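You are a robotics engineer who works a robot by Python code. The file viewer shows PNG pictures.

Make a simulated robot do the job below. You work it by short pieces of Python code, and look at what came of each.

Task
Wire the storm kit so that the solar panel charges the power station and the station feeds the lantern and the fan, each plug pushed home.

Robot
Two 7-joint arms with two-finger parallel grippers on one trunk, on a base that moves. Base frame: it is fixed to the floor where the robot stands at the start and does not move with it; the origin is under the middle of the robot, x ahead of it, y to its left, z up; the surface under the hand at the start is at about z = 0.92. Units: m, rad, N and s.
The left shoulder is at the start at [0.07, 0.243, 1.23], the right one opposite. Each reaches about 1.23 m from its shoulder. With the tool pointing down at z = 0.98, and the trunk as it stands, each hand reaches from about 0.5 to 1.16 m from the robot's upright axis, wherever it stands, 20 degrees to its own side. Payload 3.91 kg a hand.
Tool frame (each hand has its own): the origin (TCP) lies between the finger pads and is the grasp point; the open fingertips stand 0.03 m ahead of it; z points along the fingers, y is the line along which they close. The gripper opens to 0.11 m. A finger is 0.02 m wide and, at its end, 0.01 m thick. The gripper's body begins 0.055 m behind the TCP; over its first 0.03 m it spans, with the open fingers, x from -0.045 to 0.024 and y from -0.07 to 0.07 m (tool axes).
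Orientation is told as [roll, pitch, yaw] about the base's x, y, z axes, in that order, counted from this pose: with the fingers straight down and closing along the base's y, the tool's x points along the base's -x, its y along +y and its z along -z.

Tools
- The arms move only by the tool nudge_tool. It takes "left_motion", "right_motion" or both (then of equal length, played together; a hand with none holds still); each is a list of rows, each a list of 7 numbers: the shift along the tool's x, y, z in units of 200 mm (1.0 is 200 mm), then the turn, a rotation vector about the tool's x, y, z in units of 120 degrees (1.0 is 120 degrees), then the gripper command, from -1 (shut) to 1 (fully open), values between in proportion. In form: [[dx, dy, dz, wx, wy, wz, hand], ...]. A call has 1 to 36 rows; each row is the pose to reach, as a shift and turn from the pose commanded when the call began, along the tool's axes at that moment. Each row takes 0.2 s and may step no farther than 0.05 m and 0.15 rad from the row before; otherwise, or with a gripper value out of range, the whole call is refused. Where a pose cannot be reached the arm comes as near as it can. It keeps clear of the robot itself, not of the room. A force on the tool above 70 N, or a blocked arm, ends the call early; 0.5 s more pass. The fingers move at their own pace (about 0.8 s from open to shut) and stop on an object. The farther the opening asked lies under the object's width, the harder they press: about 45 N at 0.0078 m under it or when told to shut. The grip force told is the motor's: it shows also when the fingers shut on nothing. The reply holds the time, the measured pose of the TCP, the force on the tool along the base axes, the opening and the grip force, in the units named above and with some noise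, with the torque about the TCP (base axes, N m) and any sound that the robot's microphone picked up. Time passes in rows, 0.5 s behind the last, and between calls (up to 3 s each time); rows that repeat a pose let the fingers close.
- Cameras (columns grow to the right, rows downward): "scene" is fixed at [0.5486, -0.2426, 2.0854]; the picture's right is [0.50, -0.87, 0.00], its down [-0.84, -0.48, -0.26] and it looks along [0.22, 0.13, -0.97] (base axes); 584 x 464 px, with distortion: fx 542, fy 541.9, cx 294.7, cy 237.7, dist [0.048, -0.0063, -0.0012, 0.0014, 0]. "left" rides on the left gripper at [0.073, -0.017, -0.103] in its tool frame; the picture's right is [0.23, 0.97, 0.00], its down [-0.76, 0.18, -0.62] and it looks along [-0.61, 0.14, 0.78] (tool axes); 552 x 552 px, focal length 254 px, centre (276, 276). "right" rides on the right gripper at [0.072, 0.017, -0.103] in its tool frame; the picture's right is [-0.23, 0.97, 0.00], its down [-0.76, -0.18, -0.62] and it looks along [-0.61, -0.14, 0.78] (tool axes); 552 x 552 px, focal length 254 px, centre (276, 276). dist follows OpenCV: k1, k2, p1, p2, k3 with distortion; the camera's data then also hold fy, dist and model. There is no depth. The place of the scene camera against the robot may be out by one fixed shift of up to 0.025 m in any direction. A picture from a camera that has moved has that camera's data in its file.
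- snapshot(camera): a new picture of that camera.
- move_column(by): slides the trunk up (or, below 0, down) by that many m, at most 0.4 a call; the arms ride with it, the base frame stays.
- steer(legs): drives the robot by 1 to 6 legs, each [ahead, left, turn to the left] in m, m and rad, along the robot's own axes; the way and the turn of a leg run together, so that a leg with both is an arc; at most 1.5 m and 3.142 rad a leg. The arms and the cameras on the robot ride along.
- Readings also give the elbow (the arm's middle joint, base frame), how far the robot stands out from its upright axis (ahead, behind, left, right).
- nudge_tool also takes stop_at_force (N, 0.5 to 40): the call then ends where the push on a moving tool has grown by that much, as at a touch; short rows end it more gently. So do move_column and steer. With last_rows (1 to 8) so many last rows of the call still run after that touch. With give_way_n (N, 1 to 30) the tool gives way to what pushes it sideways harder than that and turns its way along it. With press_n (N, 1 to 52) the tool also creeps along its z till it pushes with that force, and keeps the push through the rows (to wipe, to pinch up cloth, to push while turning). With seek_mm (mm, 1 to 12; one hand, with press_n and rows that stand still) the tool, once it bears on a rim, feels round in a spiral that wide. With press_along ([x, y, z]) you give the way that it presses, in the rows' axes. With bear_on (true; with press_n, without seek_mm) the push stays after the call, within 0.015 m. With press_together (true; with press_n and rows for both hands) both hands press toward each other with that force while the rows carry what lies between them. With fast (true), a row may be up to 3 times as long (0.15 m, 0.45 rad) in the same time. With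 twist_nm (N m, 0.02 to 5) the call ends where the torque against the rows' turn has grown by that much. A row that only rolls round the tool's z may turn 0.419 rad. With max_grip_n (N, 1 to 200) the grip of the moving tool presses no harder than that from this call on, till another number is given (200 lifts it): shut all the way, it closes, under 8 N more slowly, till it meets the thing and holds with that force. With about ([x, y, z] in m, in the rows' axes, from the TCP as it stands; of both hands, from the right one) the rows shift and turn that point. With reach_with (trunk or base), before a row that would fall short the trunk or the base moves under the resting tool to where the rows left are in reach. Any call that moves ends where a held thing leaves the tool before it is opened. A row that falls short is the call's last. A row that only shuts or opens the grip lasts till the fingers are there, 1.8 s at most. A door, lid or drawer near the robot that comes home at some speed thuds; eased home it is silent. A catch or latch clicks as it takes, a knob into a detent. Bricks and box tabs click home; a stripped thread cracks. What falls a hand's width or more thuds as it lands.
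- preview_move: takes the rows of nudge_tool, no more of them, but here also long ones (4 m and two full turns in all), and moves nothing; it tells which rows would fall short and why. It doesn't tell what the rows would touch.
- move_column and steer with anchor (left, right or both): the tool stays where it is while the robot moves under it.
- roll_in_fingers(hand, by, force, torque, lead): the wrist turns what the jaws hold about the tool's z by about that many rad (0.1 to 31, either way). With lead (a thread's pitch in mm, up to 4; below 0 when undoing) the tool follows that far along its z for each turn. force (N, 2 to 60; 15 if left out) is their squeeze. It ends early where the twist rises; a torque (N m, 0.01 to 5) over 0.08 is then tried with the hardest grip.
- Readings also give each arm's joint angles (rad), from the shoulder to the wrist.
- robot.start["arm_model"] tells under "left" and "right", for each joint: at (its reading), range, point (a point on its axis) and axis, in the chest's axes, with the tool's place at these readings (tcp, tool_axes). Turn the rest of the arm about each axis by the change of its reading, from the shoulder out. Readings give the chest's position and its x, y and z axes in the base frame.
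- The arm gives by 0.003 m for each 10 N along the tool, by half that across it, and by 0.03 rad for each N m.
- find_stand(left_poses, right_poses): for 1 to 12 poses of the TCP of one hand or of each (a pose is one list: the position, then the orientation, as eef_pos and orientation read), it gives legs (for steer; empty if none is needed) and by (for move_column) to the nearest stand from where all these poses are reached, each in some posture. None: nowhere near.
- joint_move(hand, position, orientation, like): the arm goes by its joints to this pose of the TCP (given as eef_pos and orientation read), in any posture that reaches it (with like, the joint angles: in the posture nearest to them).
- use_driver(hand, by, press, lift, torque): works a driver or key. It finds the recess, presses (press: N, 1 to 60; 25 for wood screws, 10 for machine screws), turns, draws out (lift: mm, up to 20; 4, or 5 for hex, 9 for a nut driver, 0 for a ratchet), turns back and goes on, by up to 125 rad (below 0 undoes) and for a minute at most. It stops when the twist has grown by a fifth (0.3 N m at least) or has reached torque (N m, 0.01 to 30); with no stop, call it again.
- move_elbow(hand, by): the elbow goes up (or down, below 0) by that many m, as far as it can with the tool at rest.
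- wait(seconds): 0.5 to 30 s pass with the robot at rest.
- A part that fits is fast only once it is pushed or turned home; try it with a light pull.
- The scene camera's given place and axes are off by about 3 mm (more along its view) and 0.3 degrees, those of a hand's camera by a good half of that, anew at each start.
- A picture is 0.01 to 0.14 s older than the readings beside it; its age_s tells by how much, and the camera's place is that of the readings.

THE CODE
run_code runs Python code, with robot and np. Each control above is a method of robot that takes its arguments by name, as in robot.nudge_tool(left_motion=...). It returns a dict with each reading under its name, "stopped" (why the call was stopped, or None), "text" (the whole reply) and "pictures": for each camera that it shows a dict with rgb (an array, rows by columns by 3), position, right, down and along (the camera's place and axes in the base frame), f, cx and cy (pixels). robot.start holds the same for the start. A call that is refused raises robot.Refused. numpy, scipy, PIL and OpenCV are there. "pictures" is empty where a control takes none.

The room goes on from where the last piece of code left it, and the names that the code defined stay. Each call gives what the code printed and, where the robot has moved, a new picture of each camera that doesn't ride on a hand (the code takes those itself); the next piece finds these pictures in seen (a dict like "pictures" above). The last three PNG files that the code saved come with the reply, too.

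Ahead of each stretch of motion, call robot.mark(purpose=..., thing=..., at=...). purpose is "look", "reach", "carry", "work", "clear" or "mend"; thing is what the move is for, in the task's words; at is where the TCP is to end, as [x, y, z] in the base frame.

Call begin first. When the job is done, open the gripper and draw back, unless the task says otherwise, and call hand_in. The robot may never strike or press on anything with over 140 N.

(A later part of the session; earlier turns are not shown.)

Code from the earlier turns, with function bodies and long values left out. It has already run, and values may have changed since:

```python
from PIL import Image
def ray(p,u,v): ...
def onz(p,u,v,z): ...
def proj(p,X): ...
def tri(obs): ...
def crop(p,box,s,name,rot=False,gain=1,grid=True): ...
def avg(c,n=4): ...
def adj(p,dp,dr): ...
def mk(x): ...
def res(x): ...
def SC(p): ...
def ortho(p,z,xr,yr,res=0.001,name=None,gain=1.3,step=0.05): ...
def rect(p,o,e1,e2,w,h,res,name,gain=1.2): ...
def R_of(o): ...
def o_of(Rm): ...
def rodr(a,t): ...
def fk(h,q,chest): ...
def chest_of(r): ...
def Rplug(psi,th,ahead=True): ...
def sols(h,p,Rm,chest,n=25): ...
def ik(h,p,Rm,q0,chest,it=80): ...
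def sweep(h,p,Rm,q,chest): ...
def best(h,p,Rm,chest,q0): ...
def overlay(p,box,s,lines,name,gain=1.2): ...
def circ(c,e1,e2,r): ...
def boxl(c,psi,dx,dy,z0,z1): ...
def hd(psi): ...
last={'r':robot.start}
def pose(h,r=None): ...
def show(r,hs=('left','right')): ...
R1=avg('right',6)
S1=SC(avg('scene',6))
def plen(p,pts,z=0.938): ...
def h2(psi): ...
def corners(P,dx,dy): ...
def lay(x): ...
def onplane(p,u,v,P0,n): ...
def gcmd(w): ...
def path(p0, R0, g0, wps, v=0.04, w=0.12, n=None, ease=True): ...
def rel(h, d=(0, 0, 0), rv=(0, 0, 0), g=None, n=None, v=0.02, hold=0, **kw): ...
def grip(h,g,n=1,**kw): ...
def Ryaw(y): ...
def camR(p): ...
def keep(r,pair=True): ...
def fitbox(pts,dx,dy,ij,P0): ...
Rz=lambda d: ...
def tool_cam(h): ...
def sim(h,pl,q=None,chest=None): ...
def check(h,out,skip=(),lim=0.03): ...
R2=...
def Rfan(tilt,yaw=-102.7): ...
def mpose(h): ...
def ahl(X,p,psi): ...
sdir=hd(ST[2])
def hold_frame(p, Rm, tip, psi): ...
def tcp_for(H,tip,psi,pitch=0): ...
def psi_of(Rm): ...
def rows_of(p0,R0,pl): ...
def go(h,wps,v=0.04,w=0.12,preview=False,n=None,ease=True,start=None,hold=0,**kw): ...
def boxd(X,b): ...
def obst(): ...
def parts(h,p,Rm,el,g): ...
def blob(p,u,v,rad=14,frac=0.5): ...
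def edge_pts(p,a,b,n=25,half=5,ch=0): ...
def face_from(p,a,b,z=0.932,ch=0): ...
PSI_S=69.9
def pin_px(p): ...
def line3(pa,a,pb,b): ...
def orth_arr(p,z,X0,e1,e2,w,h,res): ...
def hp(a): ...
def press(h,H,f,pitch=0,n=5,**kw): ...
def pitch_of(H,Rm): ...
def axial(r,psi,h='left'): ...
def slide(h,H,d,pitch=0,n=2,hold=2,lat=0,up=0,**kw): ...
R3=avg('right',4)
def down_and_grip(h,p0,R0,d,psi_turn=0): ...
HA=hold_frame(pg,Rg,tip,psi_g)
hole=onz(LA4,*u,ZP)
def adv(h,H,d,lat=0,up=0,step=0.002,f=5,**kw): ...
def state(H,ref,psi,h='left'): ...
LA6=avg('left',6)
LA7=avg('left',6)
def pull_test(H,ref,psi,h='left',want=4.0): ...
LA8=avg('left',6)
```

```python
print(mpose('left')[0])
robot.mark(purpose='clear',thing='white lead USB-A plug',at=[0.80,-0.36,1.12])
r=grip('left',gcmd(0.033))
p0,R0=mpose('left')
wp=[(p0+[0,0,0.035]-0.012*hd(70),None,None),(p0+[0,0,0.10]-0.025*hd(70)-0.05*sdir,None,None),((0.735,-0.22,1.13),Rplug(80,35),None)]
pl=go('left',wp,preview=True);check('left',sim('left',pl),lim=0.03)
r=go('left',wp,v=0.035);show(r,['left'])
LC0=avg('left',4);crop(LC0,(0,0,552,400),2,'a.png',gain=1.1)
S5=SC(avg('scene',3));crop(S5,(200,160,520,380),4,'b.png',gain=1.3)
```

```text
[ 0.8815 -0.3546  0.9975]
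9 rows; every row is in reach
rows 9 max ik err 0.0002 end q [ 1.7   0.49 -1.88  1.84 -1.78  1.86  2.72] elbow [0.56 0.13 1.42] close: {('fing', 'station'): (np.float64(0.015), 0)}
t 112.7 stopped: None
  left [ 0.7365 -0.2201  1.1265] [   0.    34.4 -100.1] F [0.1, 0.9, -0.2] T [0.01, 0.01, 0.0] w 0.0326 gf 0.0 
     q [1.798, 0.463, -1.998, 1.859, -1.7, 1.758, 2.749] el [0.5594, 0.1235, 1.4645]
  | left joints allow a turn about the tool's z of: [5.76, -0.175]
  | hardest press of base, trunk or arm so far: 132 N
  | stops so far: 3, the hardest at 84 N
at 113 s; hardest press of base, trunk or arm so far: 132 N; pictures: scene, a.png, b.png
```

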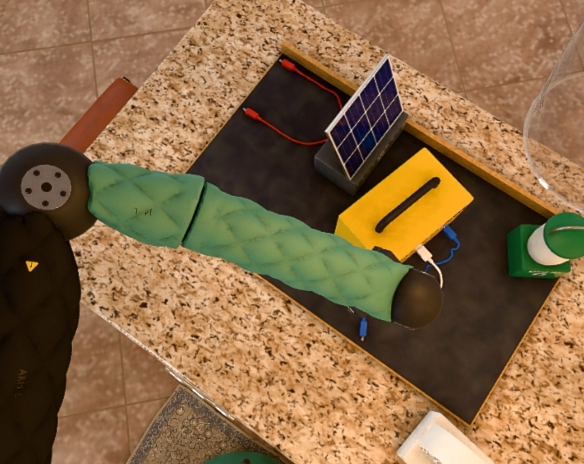

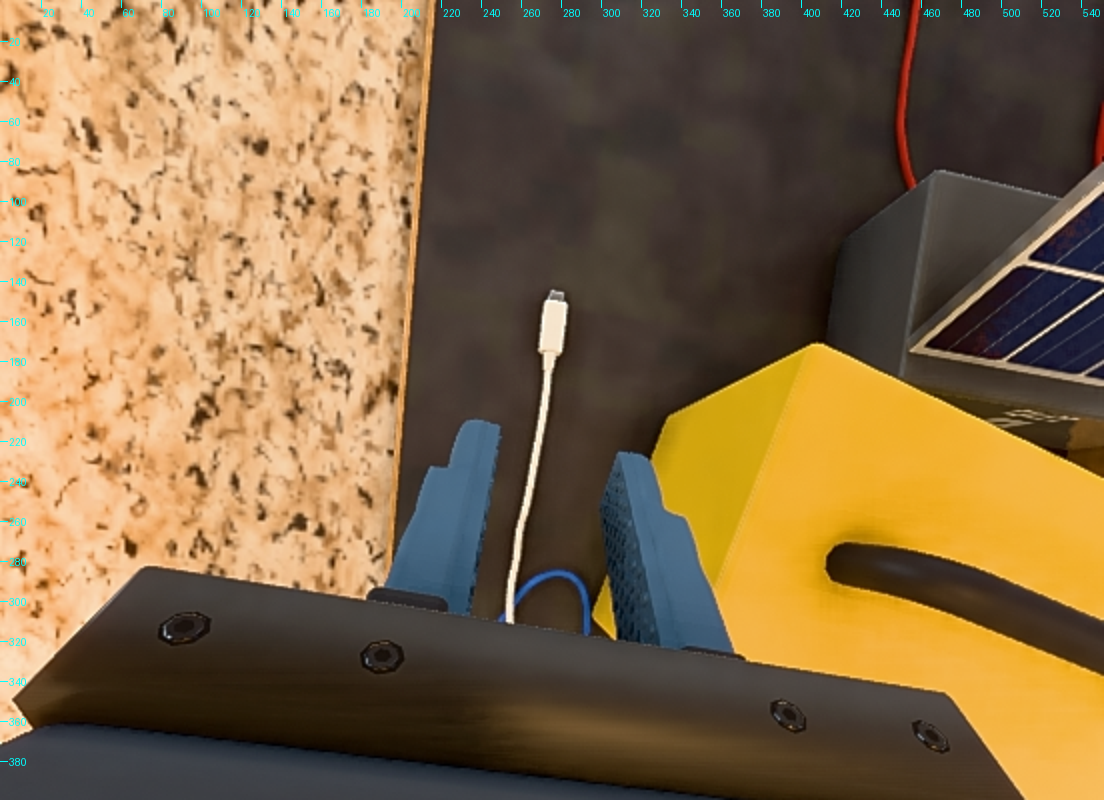

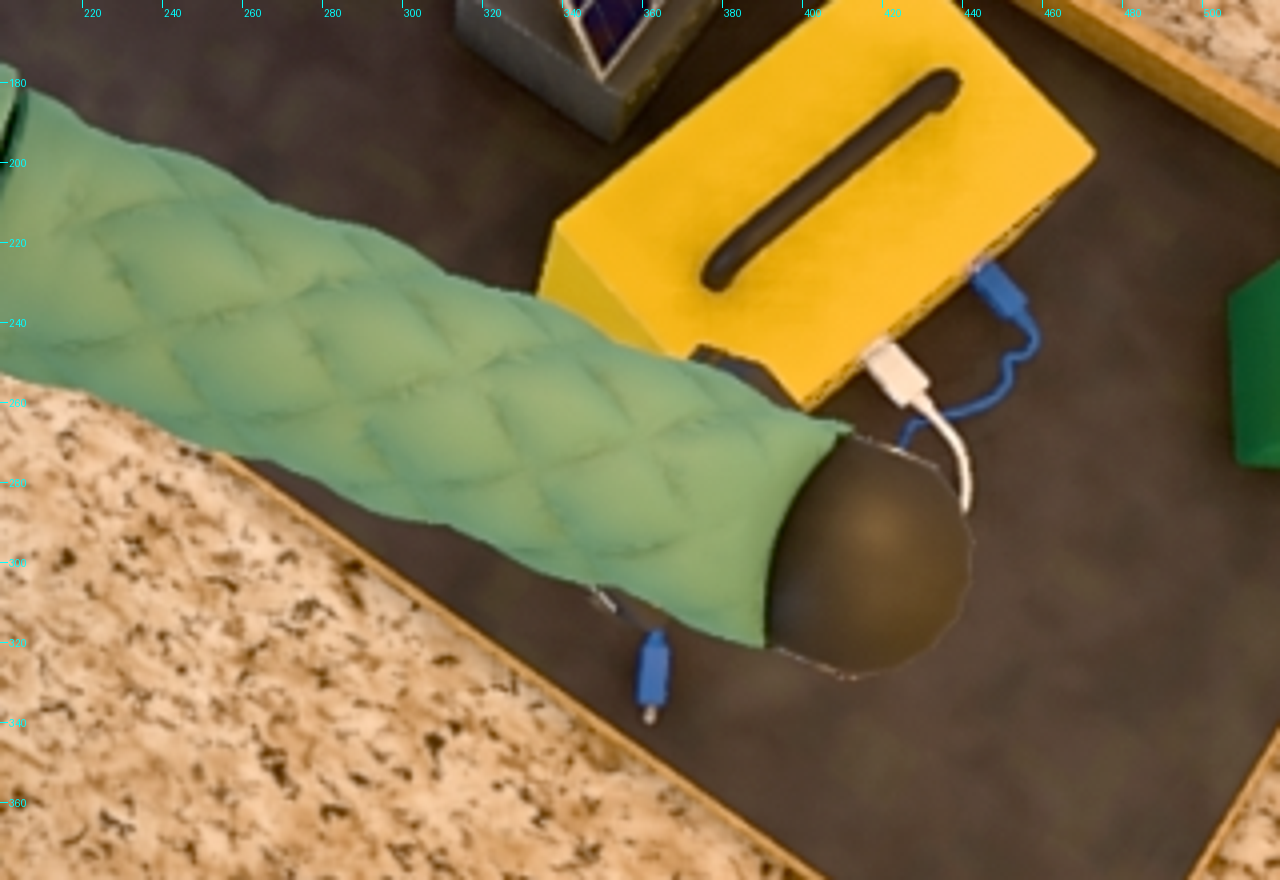

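```python
crop(LC0,(255,135,300,195),16,'a.png',gain=0.8)
t=onz(LC0,278.5,145.5,0.937);e=onz(LC0,274,184,0.937);psiC=np.degrees(np.arctan2(*(t-e)[1::-1]));print(t,e,psiC)
fr=onz(LC0,278,150.5,0.941);print(fr)
for th in (35,28):
    RC=Rplug(psiC,th);gC=fr-0.029*hd(psiC);gC[2]=0.963
    pl=go('left',[(gC-0.05*RC[:,2]+[0,0,0.02],RC,gcmd(0.028)),(gC+[0,0,0.015],None,None),(gC,None,None)],preview=True);check('left',sim('left',pl),lim=0.03)
```

```text
[ 0.7625 -0.0842  0.937 ] [ 0.7576 -0.1298  0.937 ] 83.92757856639658
[ 0.7614 -0.0916  0.941 ]
7 rows; every row is in reach
rows 7 max ik err 0.0002 end q [ 1.62  0.53 -2.13  1.73 -1.88  1.59  2.73] elbow [0.55 0.16 1.37] close: {('body', 'station'): (np.float64(0.003), 3), ('palm', 'station'): (np.float64(0.007), 3), ('wrist', 'station'): (np.float64(0.015), 6), ('fore', 'station'): (np.float64(0.019), 6), ('fing', 'mat'): (np.float64(0.003), 6)}
7 rows; every row is in reach
rows 7 max ik err 0.0002 end q [ 1.61  0.58 -2.09  1.74 -1.86  1.51  2.69] elbow [0.54 0.18 1.37] close: {('body', 'station'): (np.float64(0.007), 3), ('palm', 'station'): (np.float64(0.012), 4), ('fing', 'mat'): (np.float64(0.002), 6), ('wrist', 'station'): (np.float64(0.026), 6)}
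at 113 s; hardest press of base, trunk or arm so far: 132 N; pictures: scene, a.png
```

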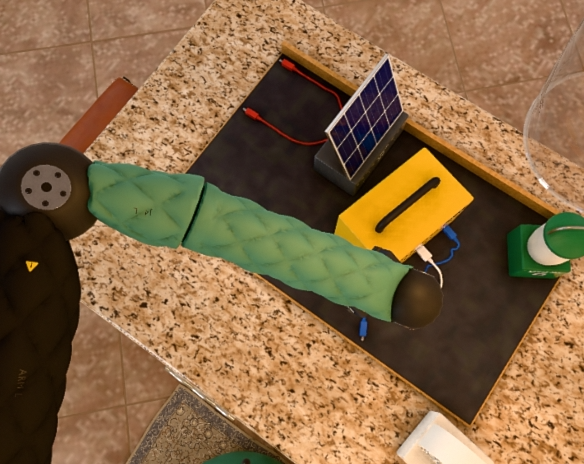

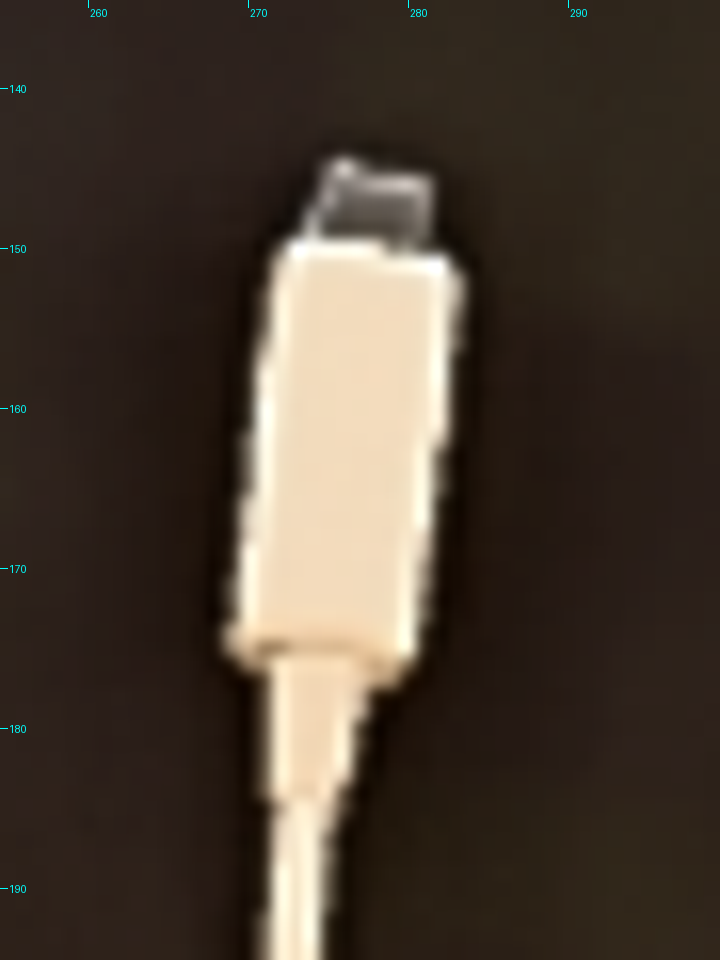

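```python
RC=Rplug(79.5,35);gC=fr-0.029*hd(81)+[-0.002,0,0];gC[2]=0.963
wp=[(gC+[-0.012,-0.008,0.10],RC,gcmd(0.028)),(gC+[-0.002,0,0.02],None,None),(gC+[0,0,0.0045],None,None)]
pl=go('left',wp,v=0.025,preview=True);check('left',sim('left',pl),lim=0.03)
robot.mark(purpose='reach',thing='white lead USB-C plug',at=[float(x) for x in gC])
r=go('left',wp,v=0.025);show(r,['left'])
LC1=avg('left',4);crop(LC1,(220,180,340,310),8,'a.png',gain=0.8);print(mpose('left')[0],gC)
```

```text
10 rows; every row is in reach
rows 10 max ik err 0.0001 end q [ 1.63  0.54 -2.14  1.76 -1.92  1.58  2.68] elbow [0.55 0.16 1.38] close: {('body', 'station'): (np.float64(0.02), 9), ('palm', 'station'): (np.float64(0.021), 9), ('fing', 'mat'): (np.float64(0.008), 9), ('wrist', 'station'): (np.float64(0.028), 9)}
t 115.0 stopped: None
  left [ 0.7535 -0.1204  0.9683] [  -0.1   35.1 -100.2] F [-0.6, 0.6, 0.5] T [0.01, -0.02, -0.02] w 0.0285 gf 0.0 
     q [1.641, 0.553, -2.133, 1.787, -1.92, 1.588, 2.705] el [0.5422, 0.1686, 1.3833]
  | left joints allow a turn about the tool's z of: [5.76, -0.349]
  | hardest press of base, trunk or arm so far: 132 N
  | stops so far: 3, the hardest at 84 N
[ 0.7532 -0.1206  0.9687] [ 0.7549 -0.1203  0.963 ]
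at 115 s; hardest press of base, trunk or arm so far: 132 N; pictures: scene, a.png
```

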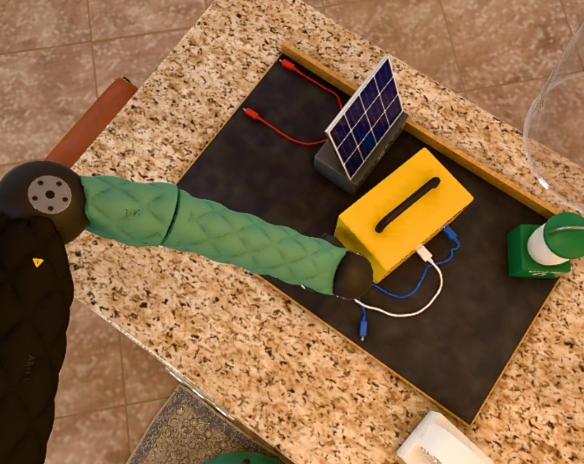

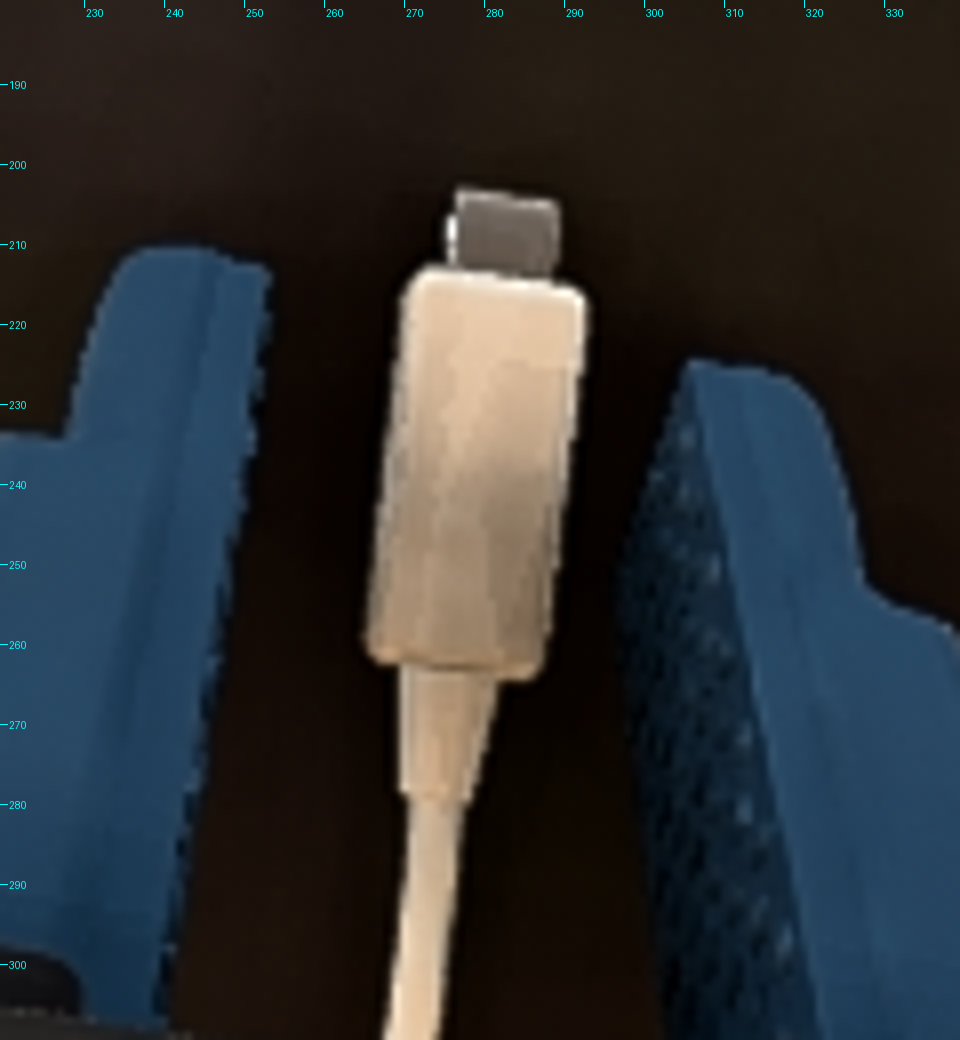

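```python
p0,R0=mpose('left');ps=psi_of(R0)
fr2=onz(LC1,282,214,0.941);re2=onz(LC1,276,262.5,0.941);o=ahl(fr2,p0,ps);o2=ahl(re2,p0,ps);print(o,o2,np.degrees(np.arctan2(*(fr2-re2)[1::-1])))
r=down_and_grip('left',p0,R0,(o[0]-0.029)*hd(ps)+(o[1]+o2[1])/2*hd(ps+90),psi_turn=1.5)
pg,Rg=mpose('left');print(pg)
LC2=avg('left',4);crop(LC2,(220,180,340,310),8,'a.png',gain=0.8)
print('lantern port',tri([(R2,444,78.7),(R1,380,269.5),(R3,526.5,92.5),(S1,539,273.5)]))
crop(R3,(490,40,552,140),10,'b.png',gain=1.2)
```

```text
[ 0.0299 -0.002  -0.0277] [ 0.0004 -0.0039 -0.0277] 83.69657397098968
stopped in row 5 (left hand): the force on the tool changed by as much as was asked; the commanded pose now lies on the row's line, as far along as the tool got [-0.6, 0.0, 1.8] [ 0.7577 -0.1216  0.9624]
t 117.3 stopped: None
  left [ 0.7571 -0.1206  0.9627] [ -0.2  35.2 -99.1] F [1.5, -1.0, 0.9] T [0.01, -0.05, -0.01] w 0.0121 gf 44.8 
     q [1.628, 0.545, -2.129, 1.766, -1.915, 1.59, 2.712] el [0.5486, 0.1631, 1.3772]
  | left joints allow a turn about the tool's z of: [5.76, -0.349]
  | hardest press of base, trunk or arm so far: 132 N
  | stops so far: 3, the hardest at 84 N
[ 0.758  -0.1217  0.9624]
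lantern port (array([ 0.969 , -0.5575,  0.9675]), [array([-0.5, -1.4]), array([-0.3,  1.1]), array([-2. ,  1.1]), array([-0.4, -0.5])])
at 117 s; hardest press of base, trunk or arm so far: 132 N; pictures: scene, a.png, b.png
```

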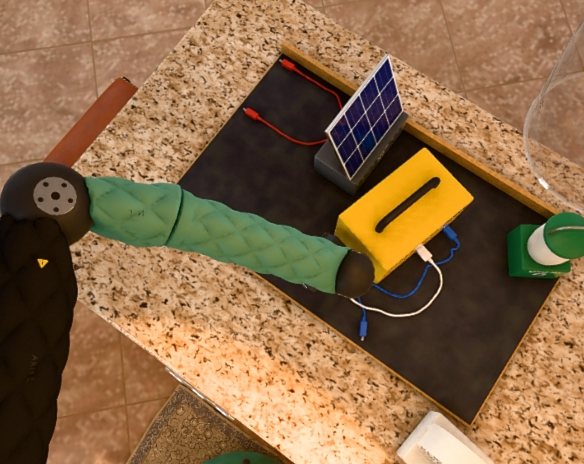

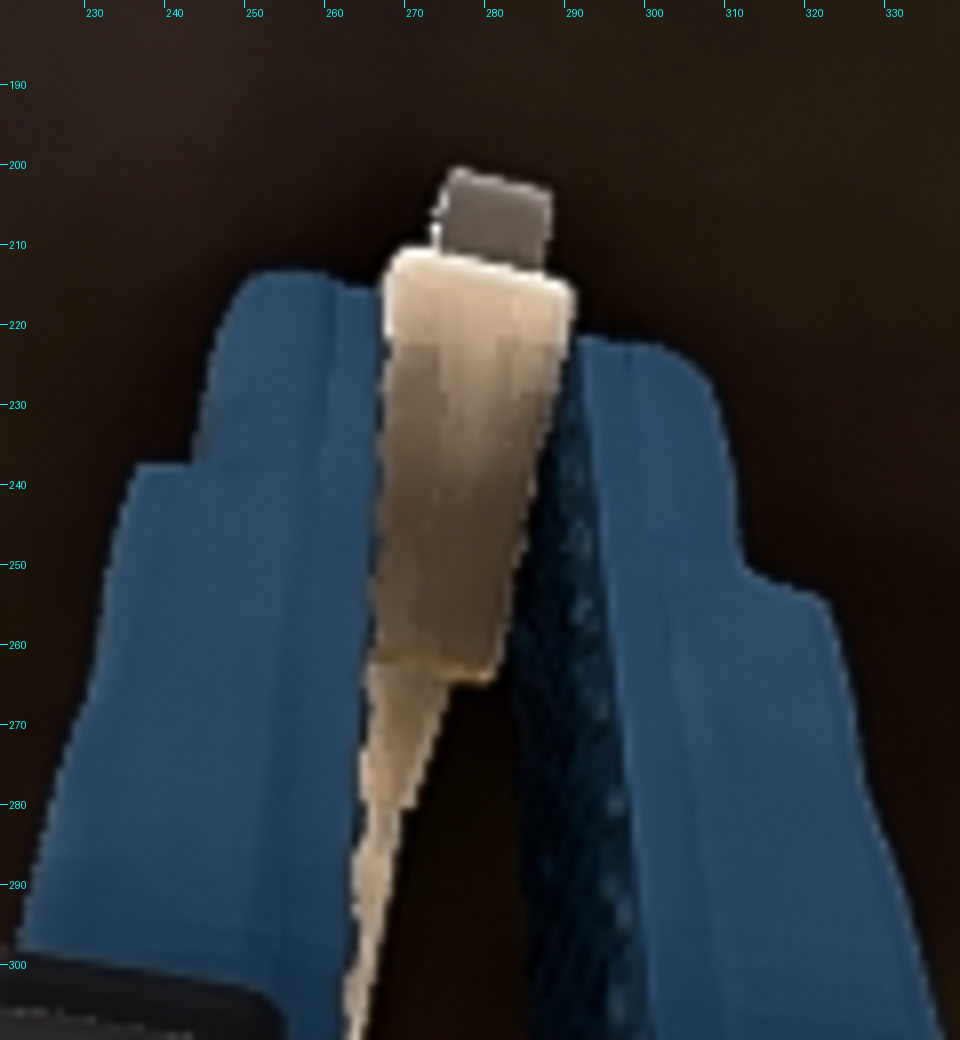

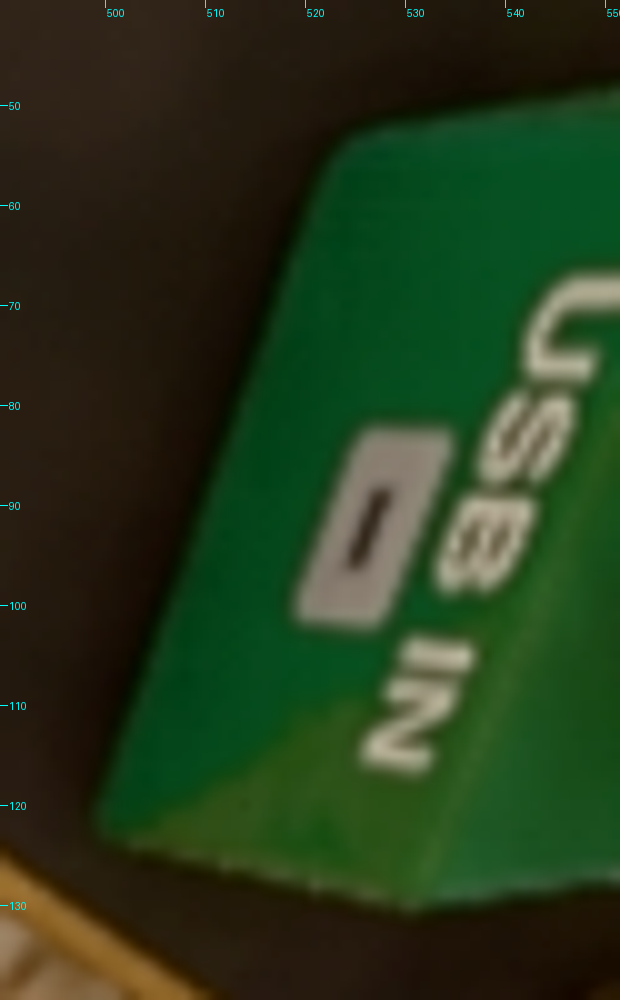

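```python
psi_g=psi_of(Rg);tip=onz(LC2,282.3,201.6,0.938);tip[2]=0.937;print(ahl(tip,pg,psi_g))
HC=hold_frame(pg,Rg,tip,psi_g)
_obst2=obst
def obst():
    o=_obst2();o['rhand']=(np.array([0.622,-0.735,32.5]),0.145,0.07,1.32,1.6);o['rcam']=(np.array([0.597,-0.664,0]),0.03,None,1.43,1.55);return o
c,d,e=face_from(R3,(502,114),(519,62),ch=1);print('lantern face',np.degrees(np.arctan2(d[1],d[0]))%180-90,e,onplane(R3,526.5,92.5,c,np.array([d[1],-d[0],0])))
c,d,e=face_from(R2,(427.6,62),(428.3,105),ch=1);print('lantern face',np.degrees(np.arctan2(d[1],d[0]))%180-90,e,onplane(R2,444,78.7,c,np.array([d[1],-d[0],0])))
PSI_L=29.0;portL=np.array([0.969,-0.5575,0.9705])
ws=[tcp_for(HC,tip+[-0.012,-0.012,0.04],78),tcp_for(HC,(0.715,-0.20,1.06),68),tcp_for(HC,(0.76,-0.36,1.11),52),tcp_for(HC,(0.86,-0.49,1.07),38),tcp_for(HC,portL-0.06*hd(PSI_L)+[0,0.01,0.035],PSI_L+1),tcp_for(HC,portL-0.04*hd(PSI_L),PSI_L)]
wp=[(*w,None) for w in ws]
pl=go('left',wp+[(*tcp_for(HC,portL+0.007*hd(PSI_L),PSI_L),None),(*tcp_for(HC,portL+0.03*hd(PSI_L),PSI_L),None)],v=0.03,preview=True);check('left',sim('left',pl[:-2]),lim=0.05)
```

```text
[ 0.0365 -0.0004 -0.0254]
lantern face 27.03115938611255 0.00037676766106481494 [ 0.9696 -0.5557  0.9687]
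lantern face 26.483957295334164 0.0004862662357514331 [ 0.9703 -0.5598  0.9685]
26 rows; every row is in reach
rows 24 max ik err 0.0000 end q [ 1.52 -0.2  -2.02  0.94 -1.98  1.29  1.83] elbow [ 0.59 -0.23  1.33] close: {('body', 'station'): (np.float64(0.018), 0), ('palm', 'station'): (np.float64(0.019), 0), ('wrist', 'station'): (np.float64(0.029), 0), ('fore', 'station'): (np.float64(0.033), 0), ('fing', 'mat'): (np.float64(0.014), 0), ('fing', 'lanbase'): (np.float64(0.019), 23), ('cam', 'lantop'): (np.float64(0.022), 23), ('fing', 'lantop'): (np.float64(0.029), 23)}
at 117 s; hardest press of base, trunk or arm so far: 132 N; pictures: scene
```

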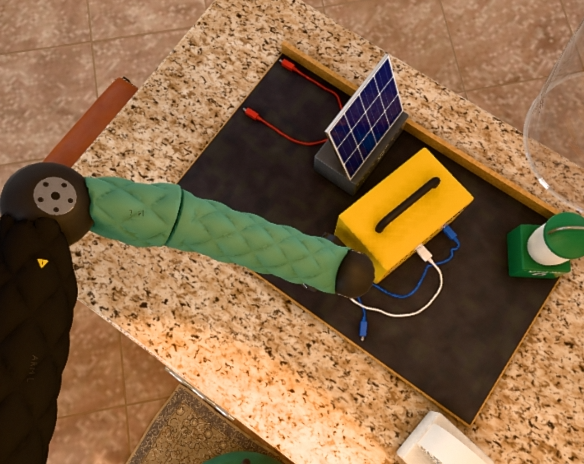

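```python
PSI_L=27.0;portL=np.array([0.9695,-0.5577,0.9712])
ws[-2:]=[tcp_for(HC,portL-0.06*hd(PSI_L)+[0,0.01,0.035],PSI_L+1),tcp_for(HC,portL-0.035*hd(PSI_L),PSI_L)]
wp=[(*w,None) for w in ws]
robot.mark(purpose='carry',thing='white lead USB-C plug to the lantern',at=[float(x) for x in tcp_for(HC,portL,PSI_L)[0]])
r=go('left',wp,v=0.028);show(r,['left'])
LC3=avg('left',6);crop(LC3,(0,0,552,400),2,'a.png',gain=1.2);crop(LC3,(200,80,380,240),6,'b.png',gain=1.4)
```

```text
t 122.9 stopped: None
  left [ 0.9062 -0.5896  0.9987] [   0.3   35.1 -152.5] F [0.1, 0.2, 0.0] T [0.01, 0.03, -0.04] w 0.0121 gf 45.5 
     q [1.559, -0.168, -2.016, 1.079, -2.004, 1.304, 1.899] el [0.5954, -0.2129, 1.3483]
  | left joints allow a turn about the tool's z of: [4.887, -1.222]
  | hardest press of base, trunk or arm so far: 132 N
  | stops so far: 3, the hardest at 84 N
at 124 s; hardest press of base, trunk or arm so far: 132 N; pictures: scene, a.png, b.png
```

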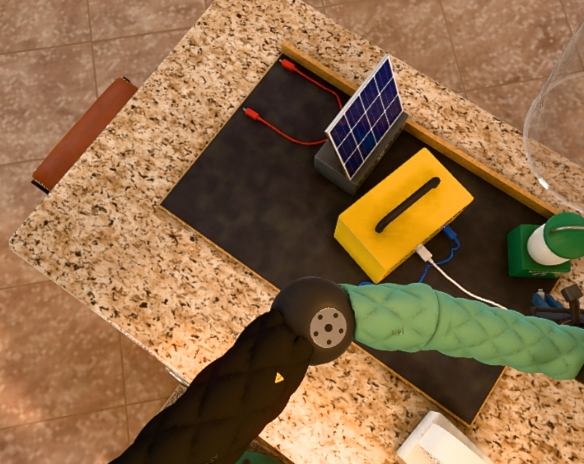

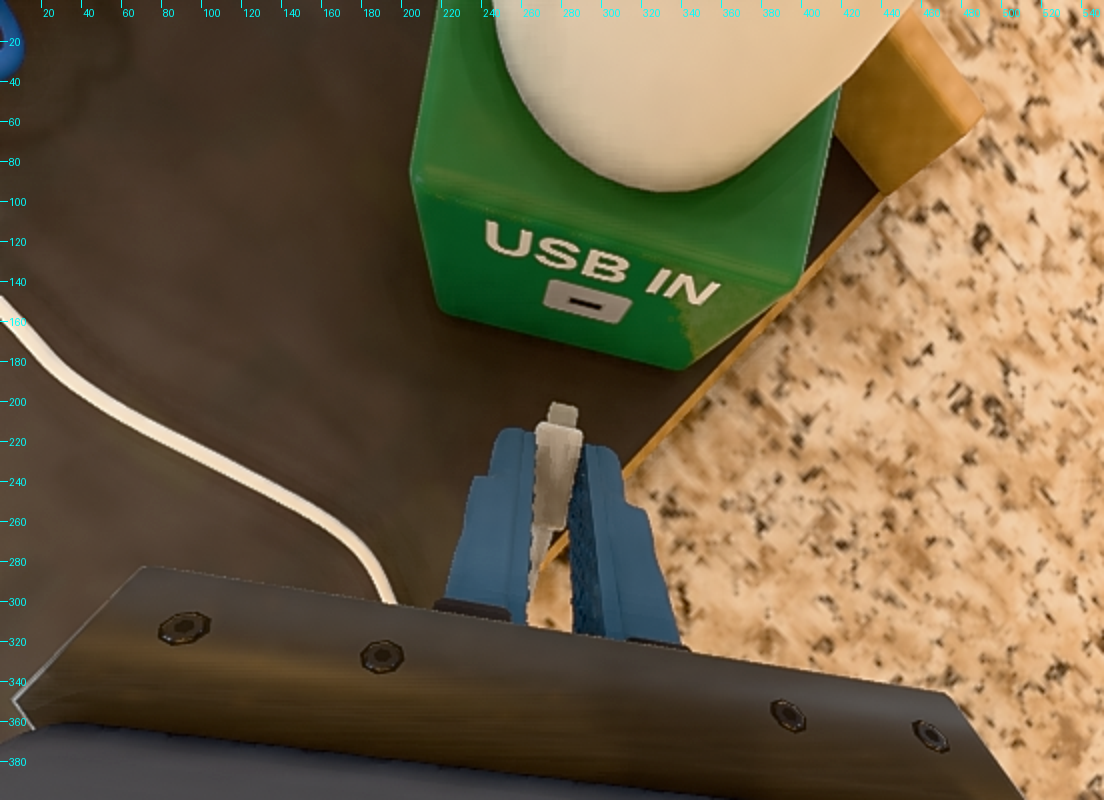

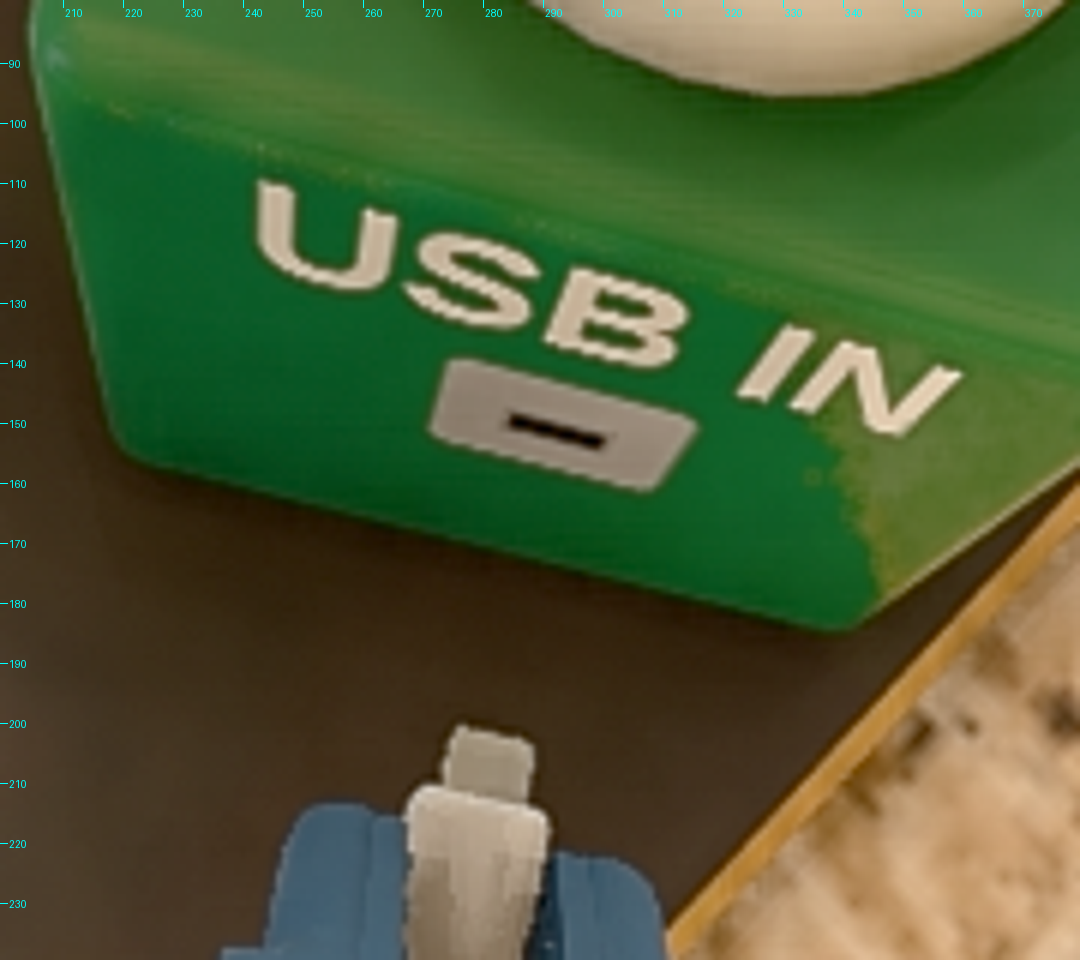

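```python
u=blob(LC3,292,151,12)[:2];pp,Rp=mpose('left');tipw=pp+Rp@HC['tip']
print('slip',ahl(onz(LC3,282.3,201.6,tipw[2]+0.001),tipw,PSI_L))
c,d,e=face_from(LC3,(228,157.5),(330,183),ch=1);ps=np.degrees(np.arctan2(d[1],d[0]))%180-90;X=onplane(LC3,*u,c,np.array([d[1],-d[0],0]));print(ps,e,X,psi_of(Rp),Rp[2,1])
hole=onz(LC3,*u,0.970);print(hole,ahl(hole,tipw,ps),ahl(hole,tipw,psi_of(Rp)))
```

```text
slip [-0.     -0.0001  0.001 ]
27.146825581101893 0.00012997974186547065 [ 0.9687 -0.559   0.9679] 27.21466066443668 0.003277909268356093
[ 0.9678 -0.5592  0.97  ] [ 0.0313 -0.0007 -0.0031] [ 0.0313 -0.0008 -0.0031]
at 124 s; hardest press of base, trunk or arm so far: 132 N; pictures: none, as the robot has not moved
```

```python
PSI_L=27.15
robot.mark(purpose='work',thing='white lead USB-C plug into the lantern',at=[float(x) for x in pp+(hole-tipw)+0.007*hd(PSI_L)])
r=slide('left',HC,0.028,lat=-0.0007,up=-0.0008,n=4,hold=0);state(HC,hole,PSI_L)
pq,Rq=mpose('left');LC4=avg('left',8)
crop(LC4,(250,170,320,235),14,'b.png',gain=1.4)
u4=blob(LC4,*proj(LC4,hole)[0],10)[:2];print(u4,ahl(onz(LC4,*u4,(pq+Rq@HC['tip'])[2]),pq+Rq@HC['tip'],PSI_L))
```

```text
stop: None | F [-0.308   0.4951 -0.4   ] | tip-ref [-0.0039 -0.0007  0.0026] | psi 27.3 pitch -0.0 []
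(np.float64(281.6271586256008), np.float64(196.81413565960477)) [0.0029 0.0008 0.    ]
at 126 s; hardest press of base, trunk or arm so far: 132 N; pictures: scene, b.png
```

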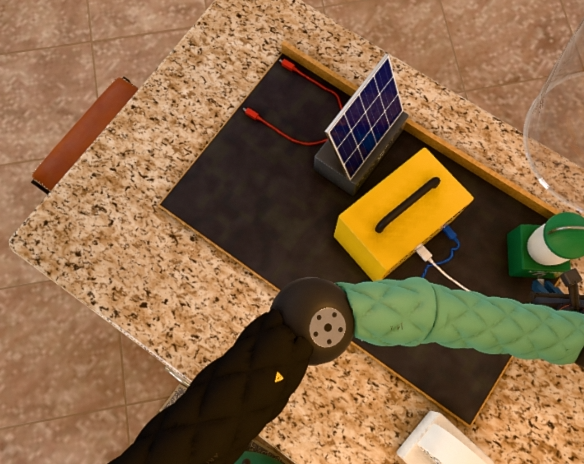

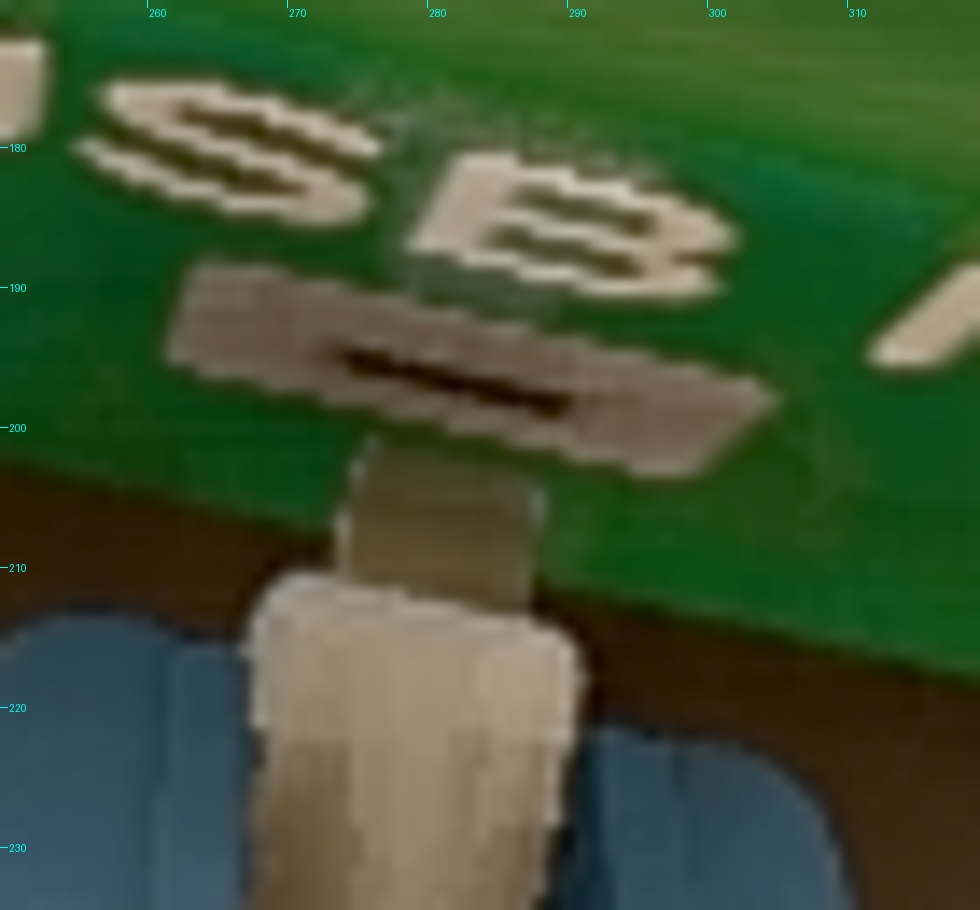

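```python
r=adv('left',HC,0.011,lat=0.0005,up=-0.0007,f=5,step=0.0015);state(HC,hole,PSI_L)
LC5=avg('left',8);crop(LC5,(250,170,320,235),14,'b.png',gain=1.4)
```

```text
stop: stopped in row 4 (left hand): the force on the tool changed by as much | F [-1.207  0.057  0.4  ] | tip-ref [-0.0009  0.0013  0.0027] | psi 27.3 pitch -0.2 []
at 127 s; hardest press of base, trunk or arm so far: 132 N; pictures: scene, b.png
```

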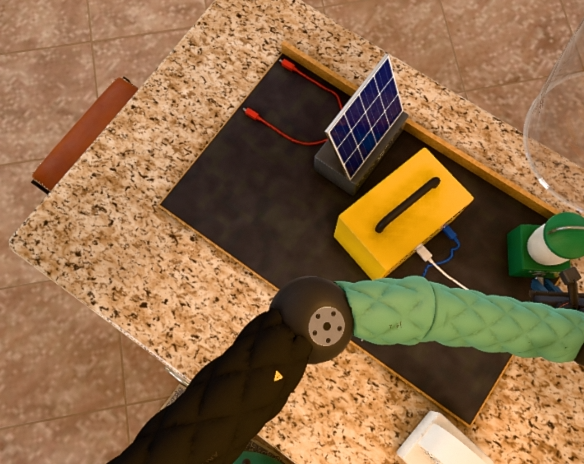

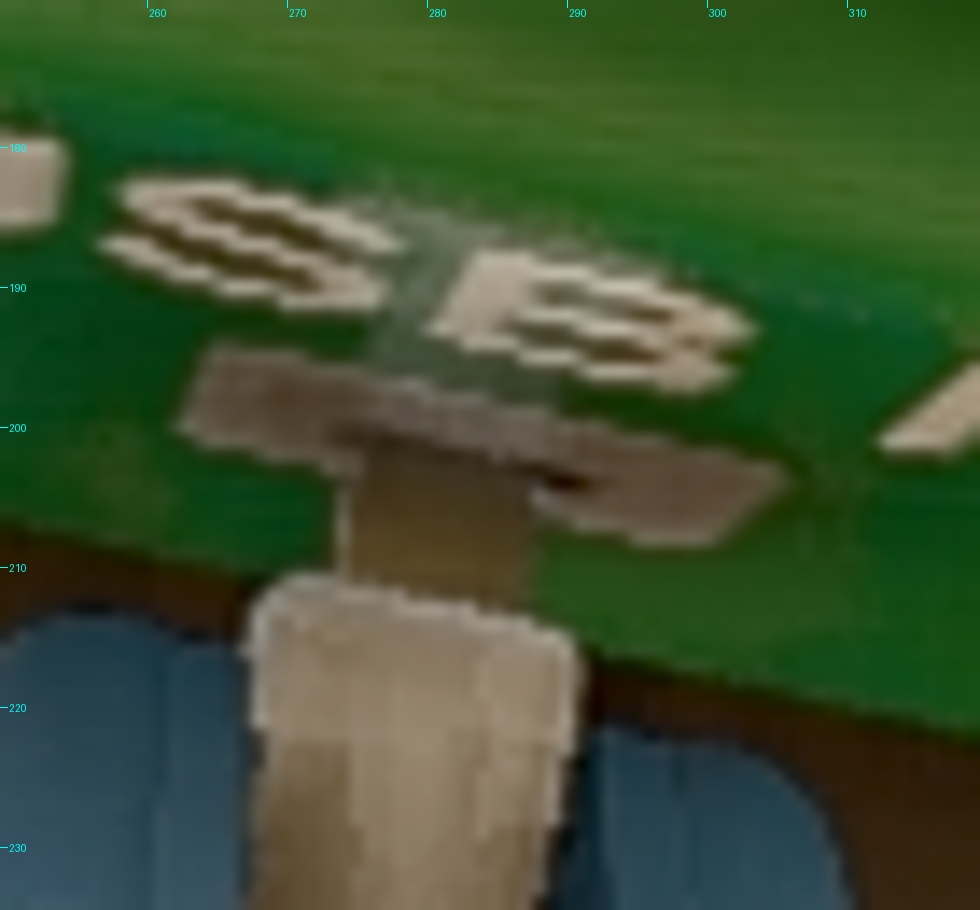

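```python
ax=[float(x) for x in HC['R'][:,0]]
r=keep(robot.nudge_tool(left_motion=[[0,0,0,0,0,0,-1]]*2,press_n=8,seek_mm=3,press_along=ax));print(r['stopped']);state(HC,hole,PSI_L)
LC6=avg('left',8);crop(LC6,(250,170,320,235),14,'b.png',gain=1.4)
S6=SC(avg('scene',3));Image.fromarray(np.hstack([S5['rgb'][200:300,490:584],S6['rgb'][200:300,490:584]])).resize((1128,600),Image.BICUBIC).save('a.png')
```

```text
stopped in row 2 (left hand): it sank and bears again, or is held from two sides; the commanded pose is now the measured one
stop: stopped in row 2 (left hand): it sank and bears again, or is held from | F [-0.8533 -0.3491  0.3   ] | tip-ref [0.006  0.0034 0.002 ] | psi 27.1 pitch -0.3 ['the left tool went since the first touch: [0.0032, 0.0051, 0.0]']
at 131 s; hardest press of base, trunk or arm so far: 132 N; pictures: scene, b.png, a.png
```

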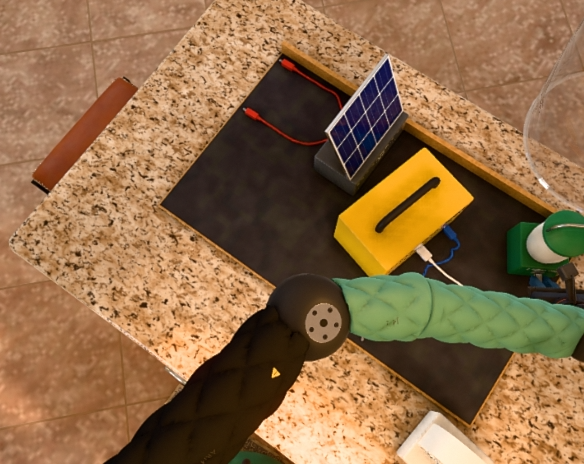

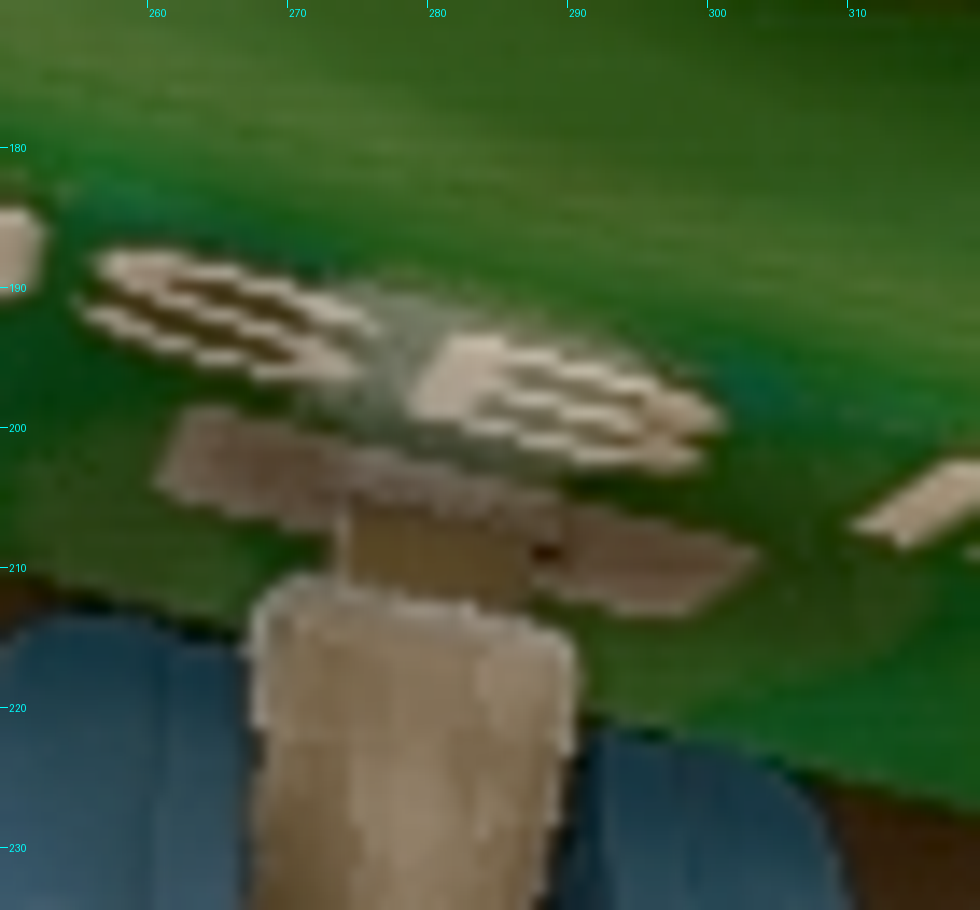

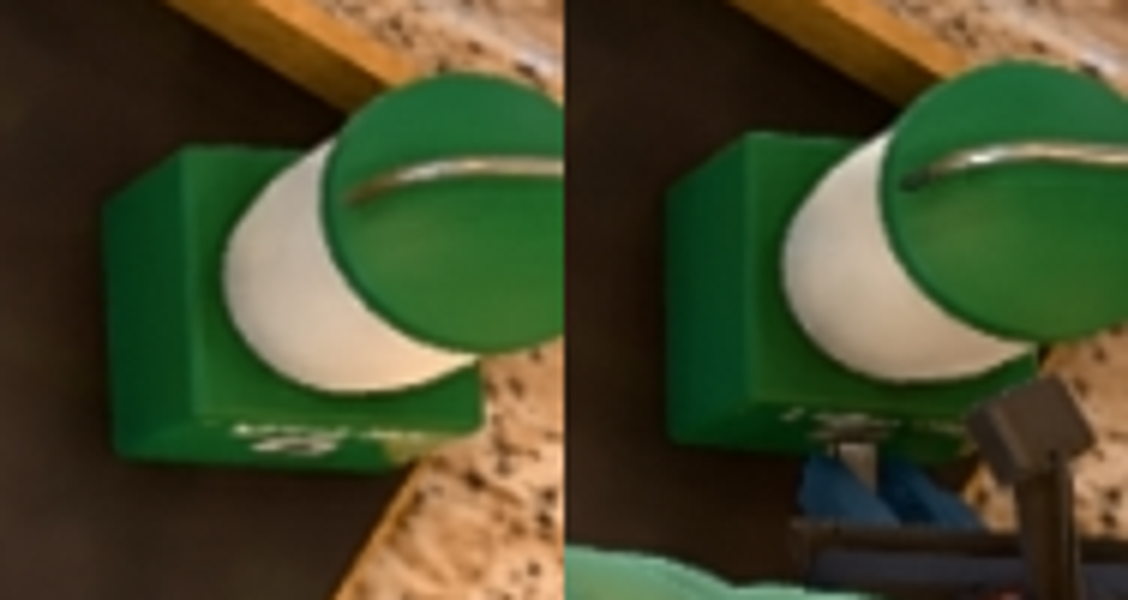

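```python
print('rail foot',onz(LC3,441,97,0.932),onz(LC3,418,68,0.932))
print([onz(LC3,*q,0.932) for q in [(219,156),(342,185)]])
r=adv('left',HC,0.036,lat=-0.0004,up=-0.0003,f=14,step=0.0025);state(HC,hole,PSI_L)
LC7=avg('left',8);crop(LC7,(250,170,320,235),14,'b.png',gain=1.4);crop(LC7,(100,0,552,330),2,'a.png',gain=1.2)
```

```text
rail foot [ 1.0972 -0.6207  0.932 ] [ 1.1    -0.5919  0.932 ]
[array([ 0.9469, -0.517 ,  0.932 ]), array([ 0.9909, -0.6009,  0.932 ])]
stop: stopped in row 7 (left hand): the force on the tool changed by as much | F [ 3.8901 -4.4674 -0.1   ] | tip-ref [0.0146 0.0024 0.0017] | psi 26.7 pitch -0.5 ['heard: snap']
at 133 s; hardest press of base, trunk or arm so far: 132 N; pictures: scene, b.png, a.png
```

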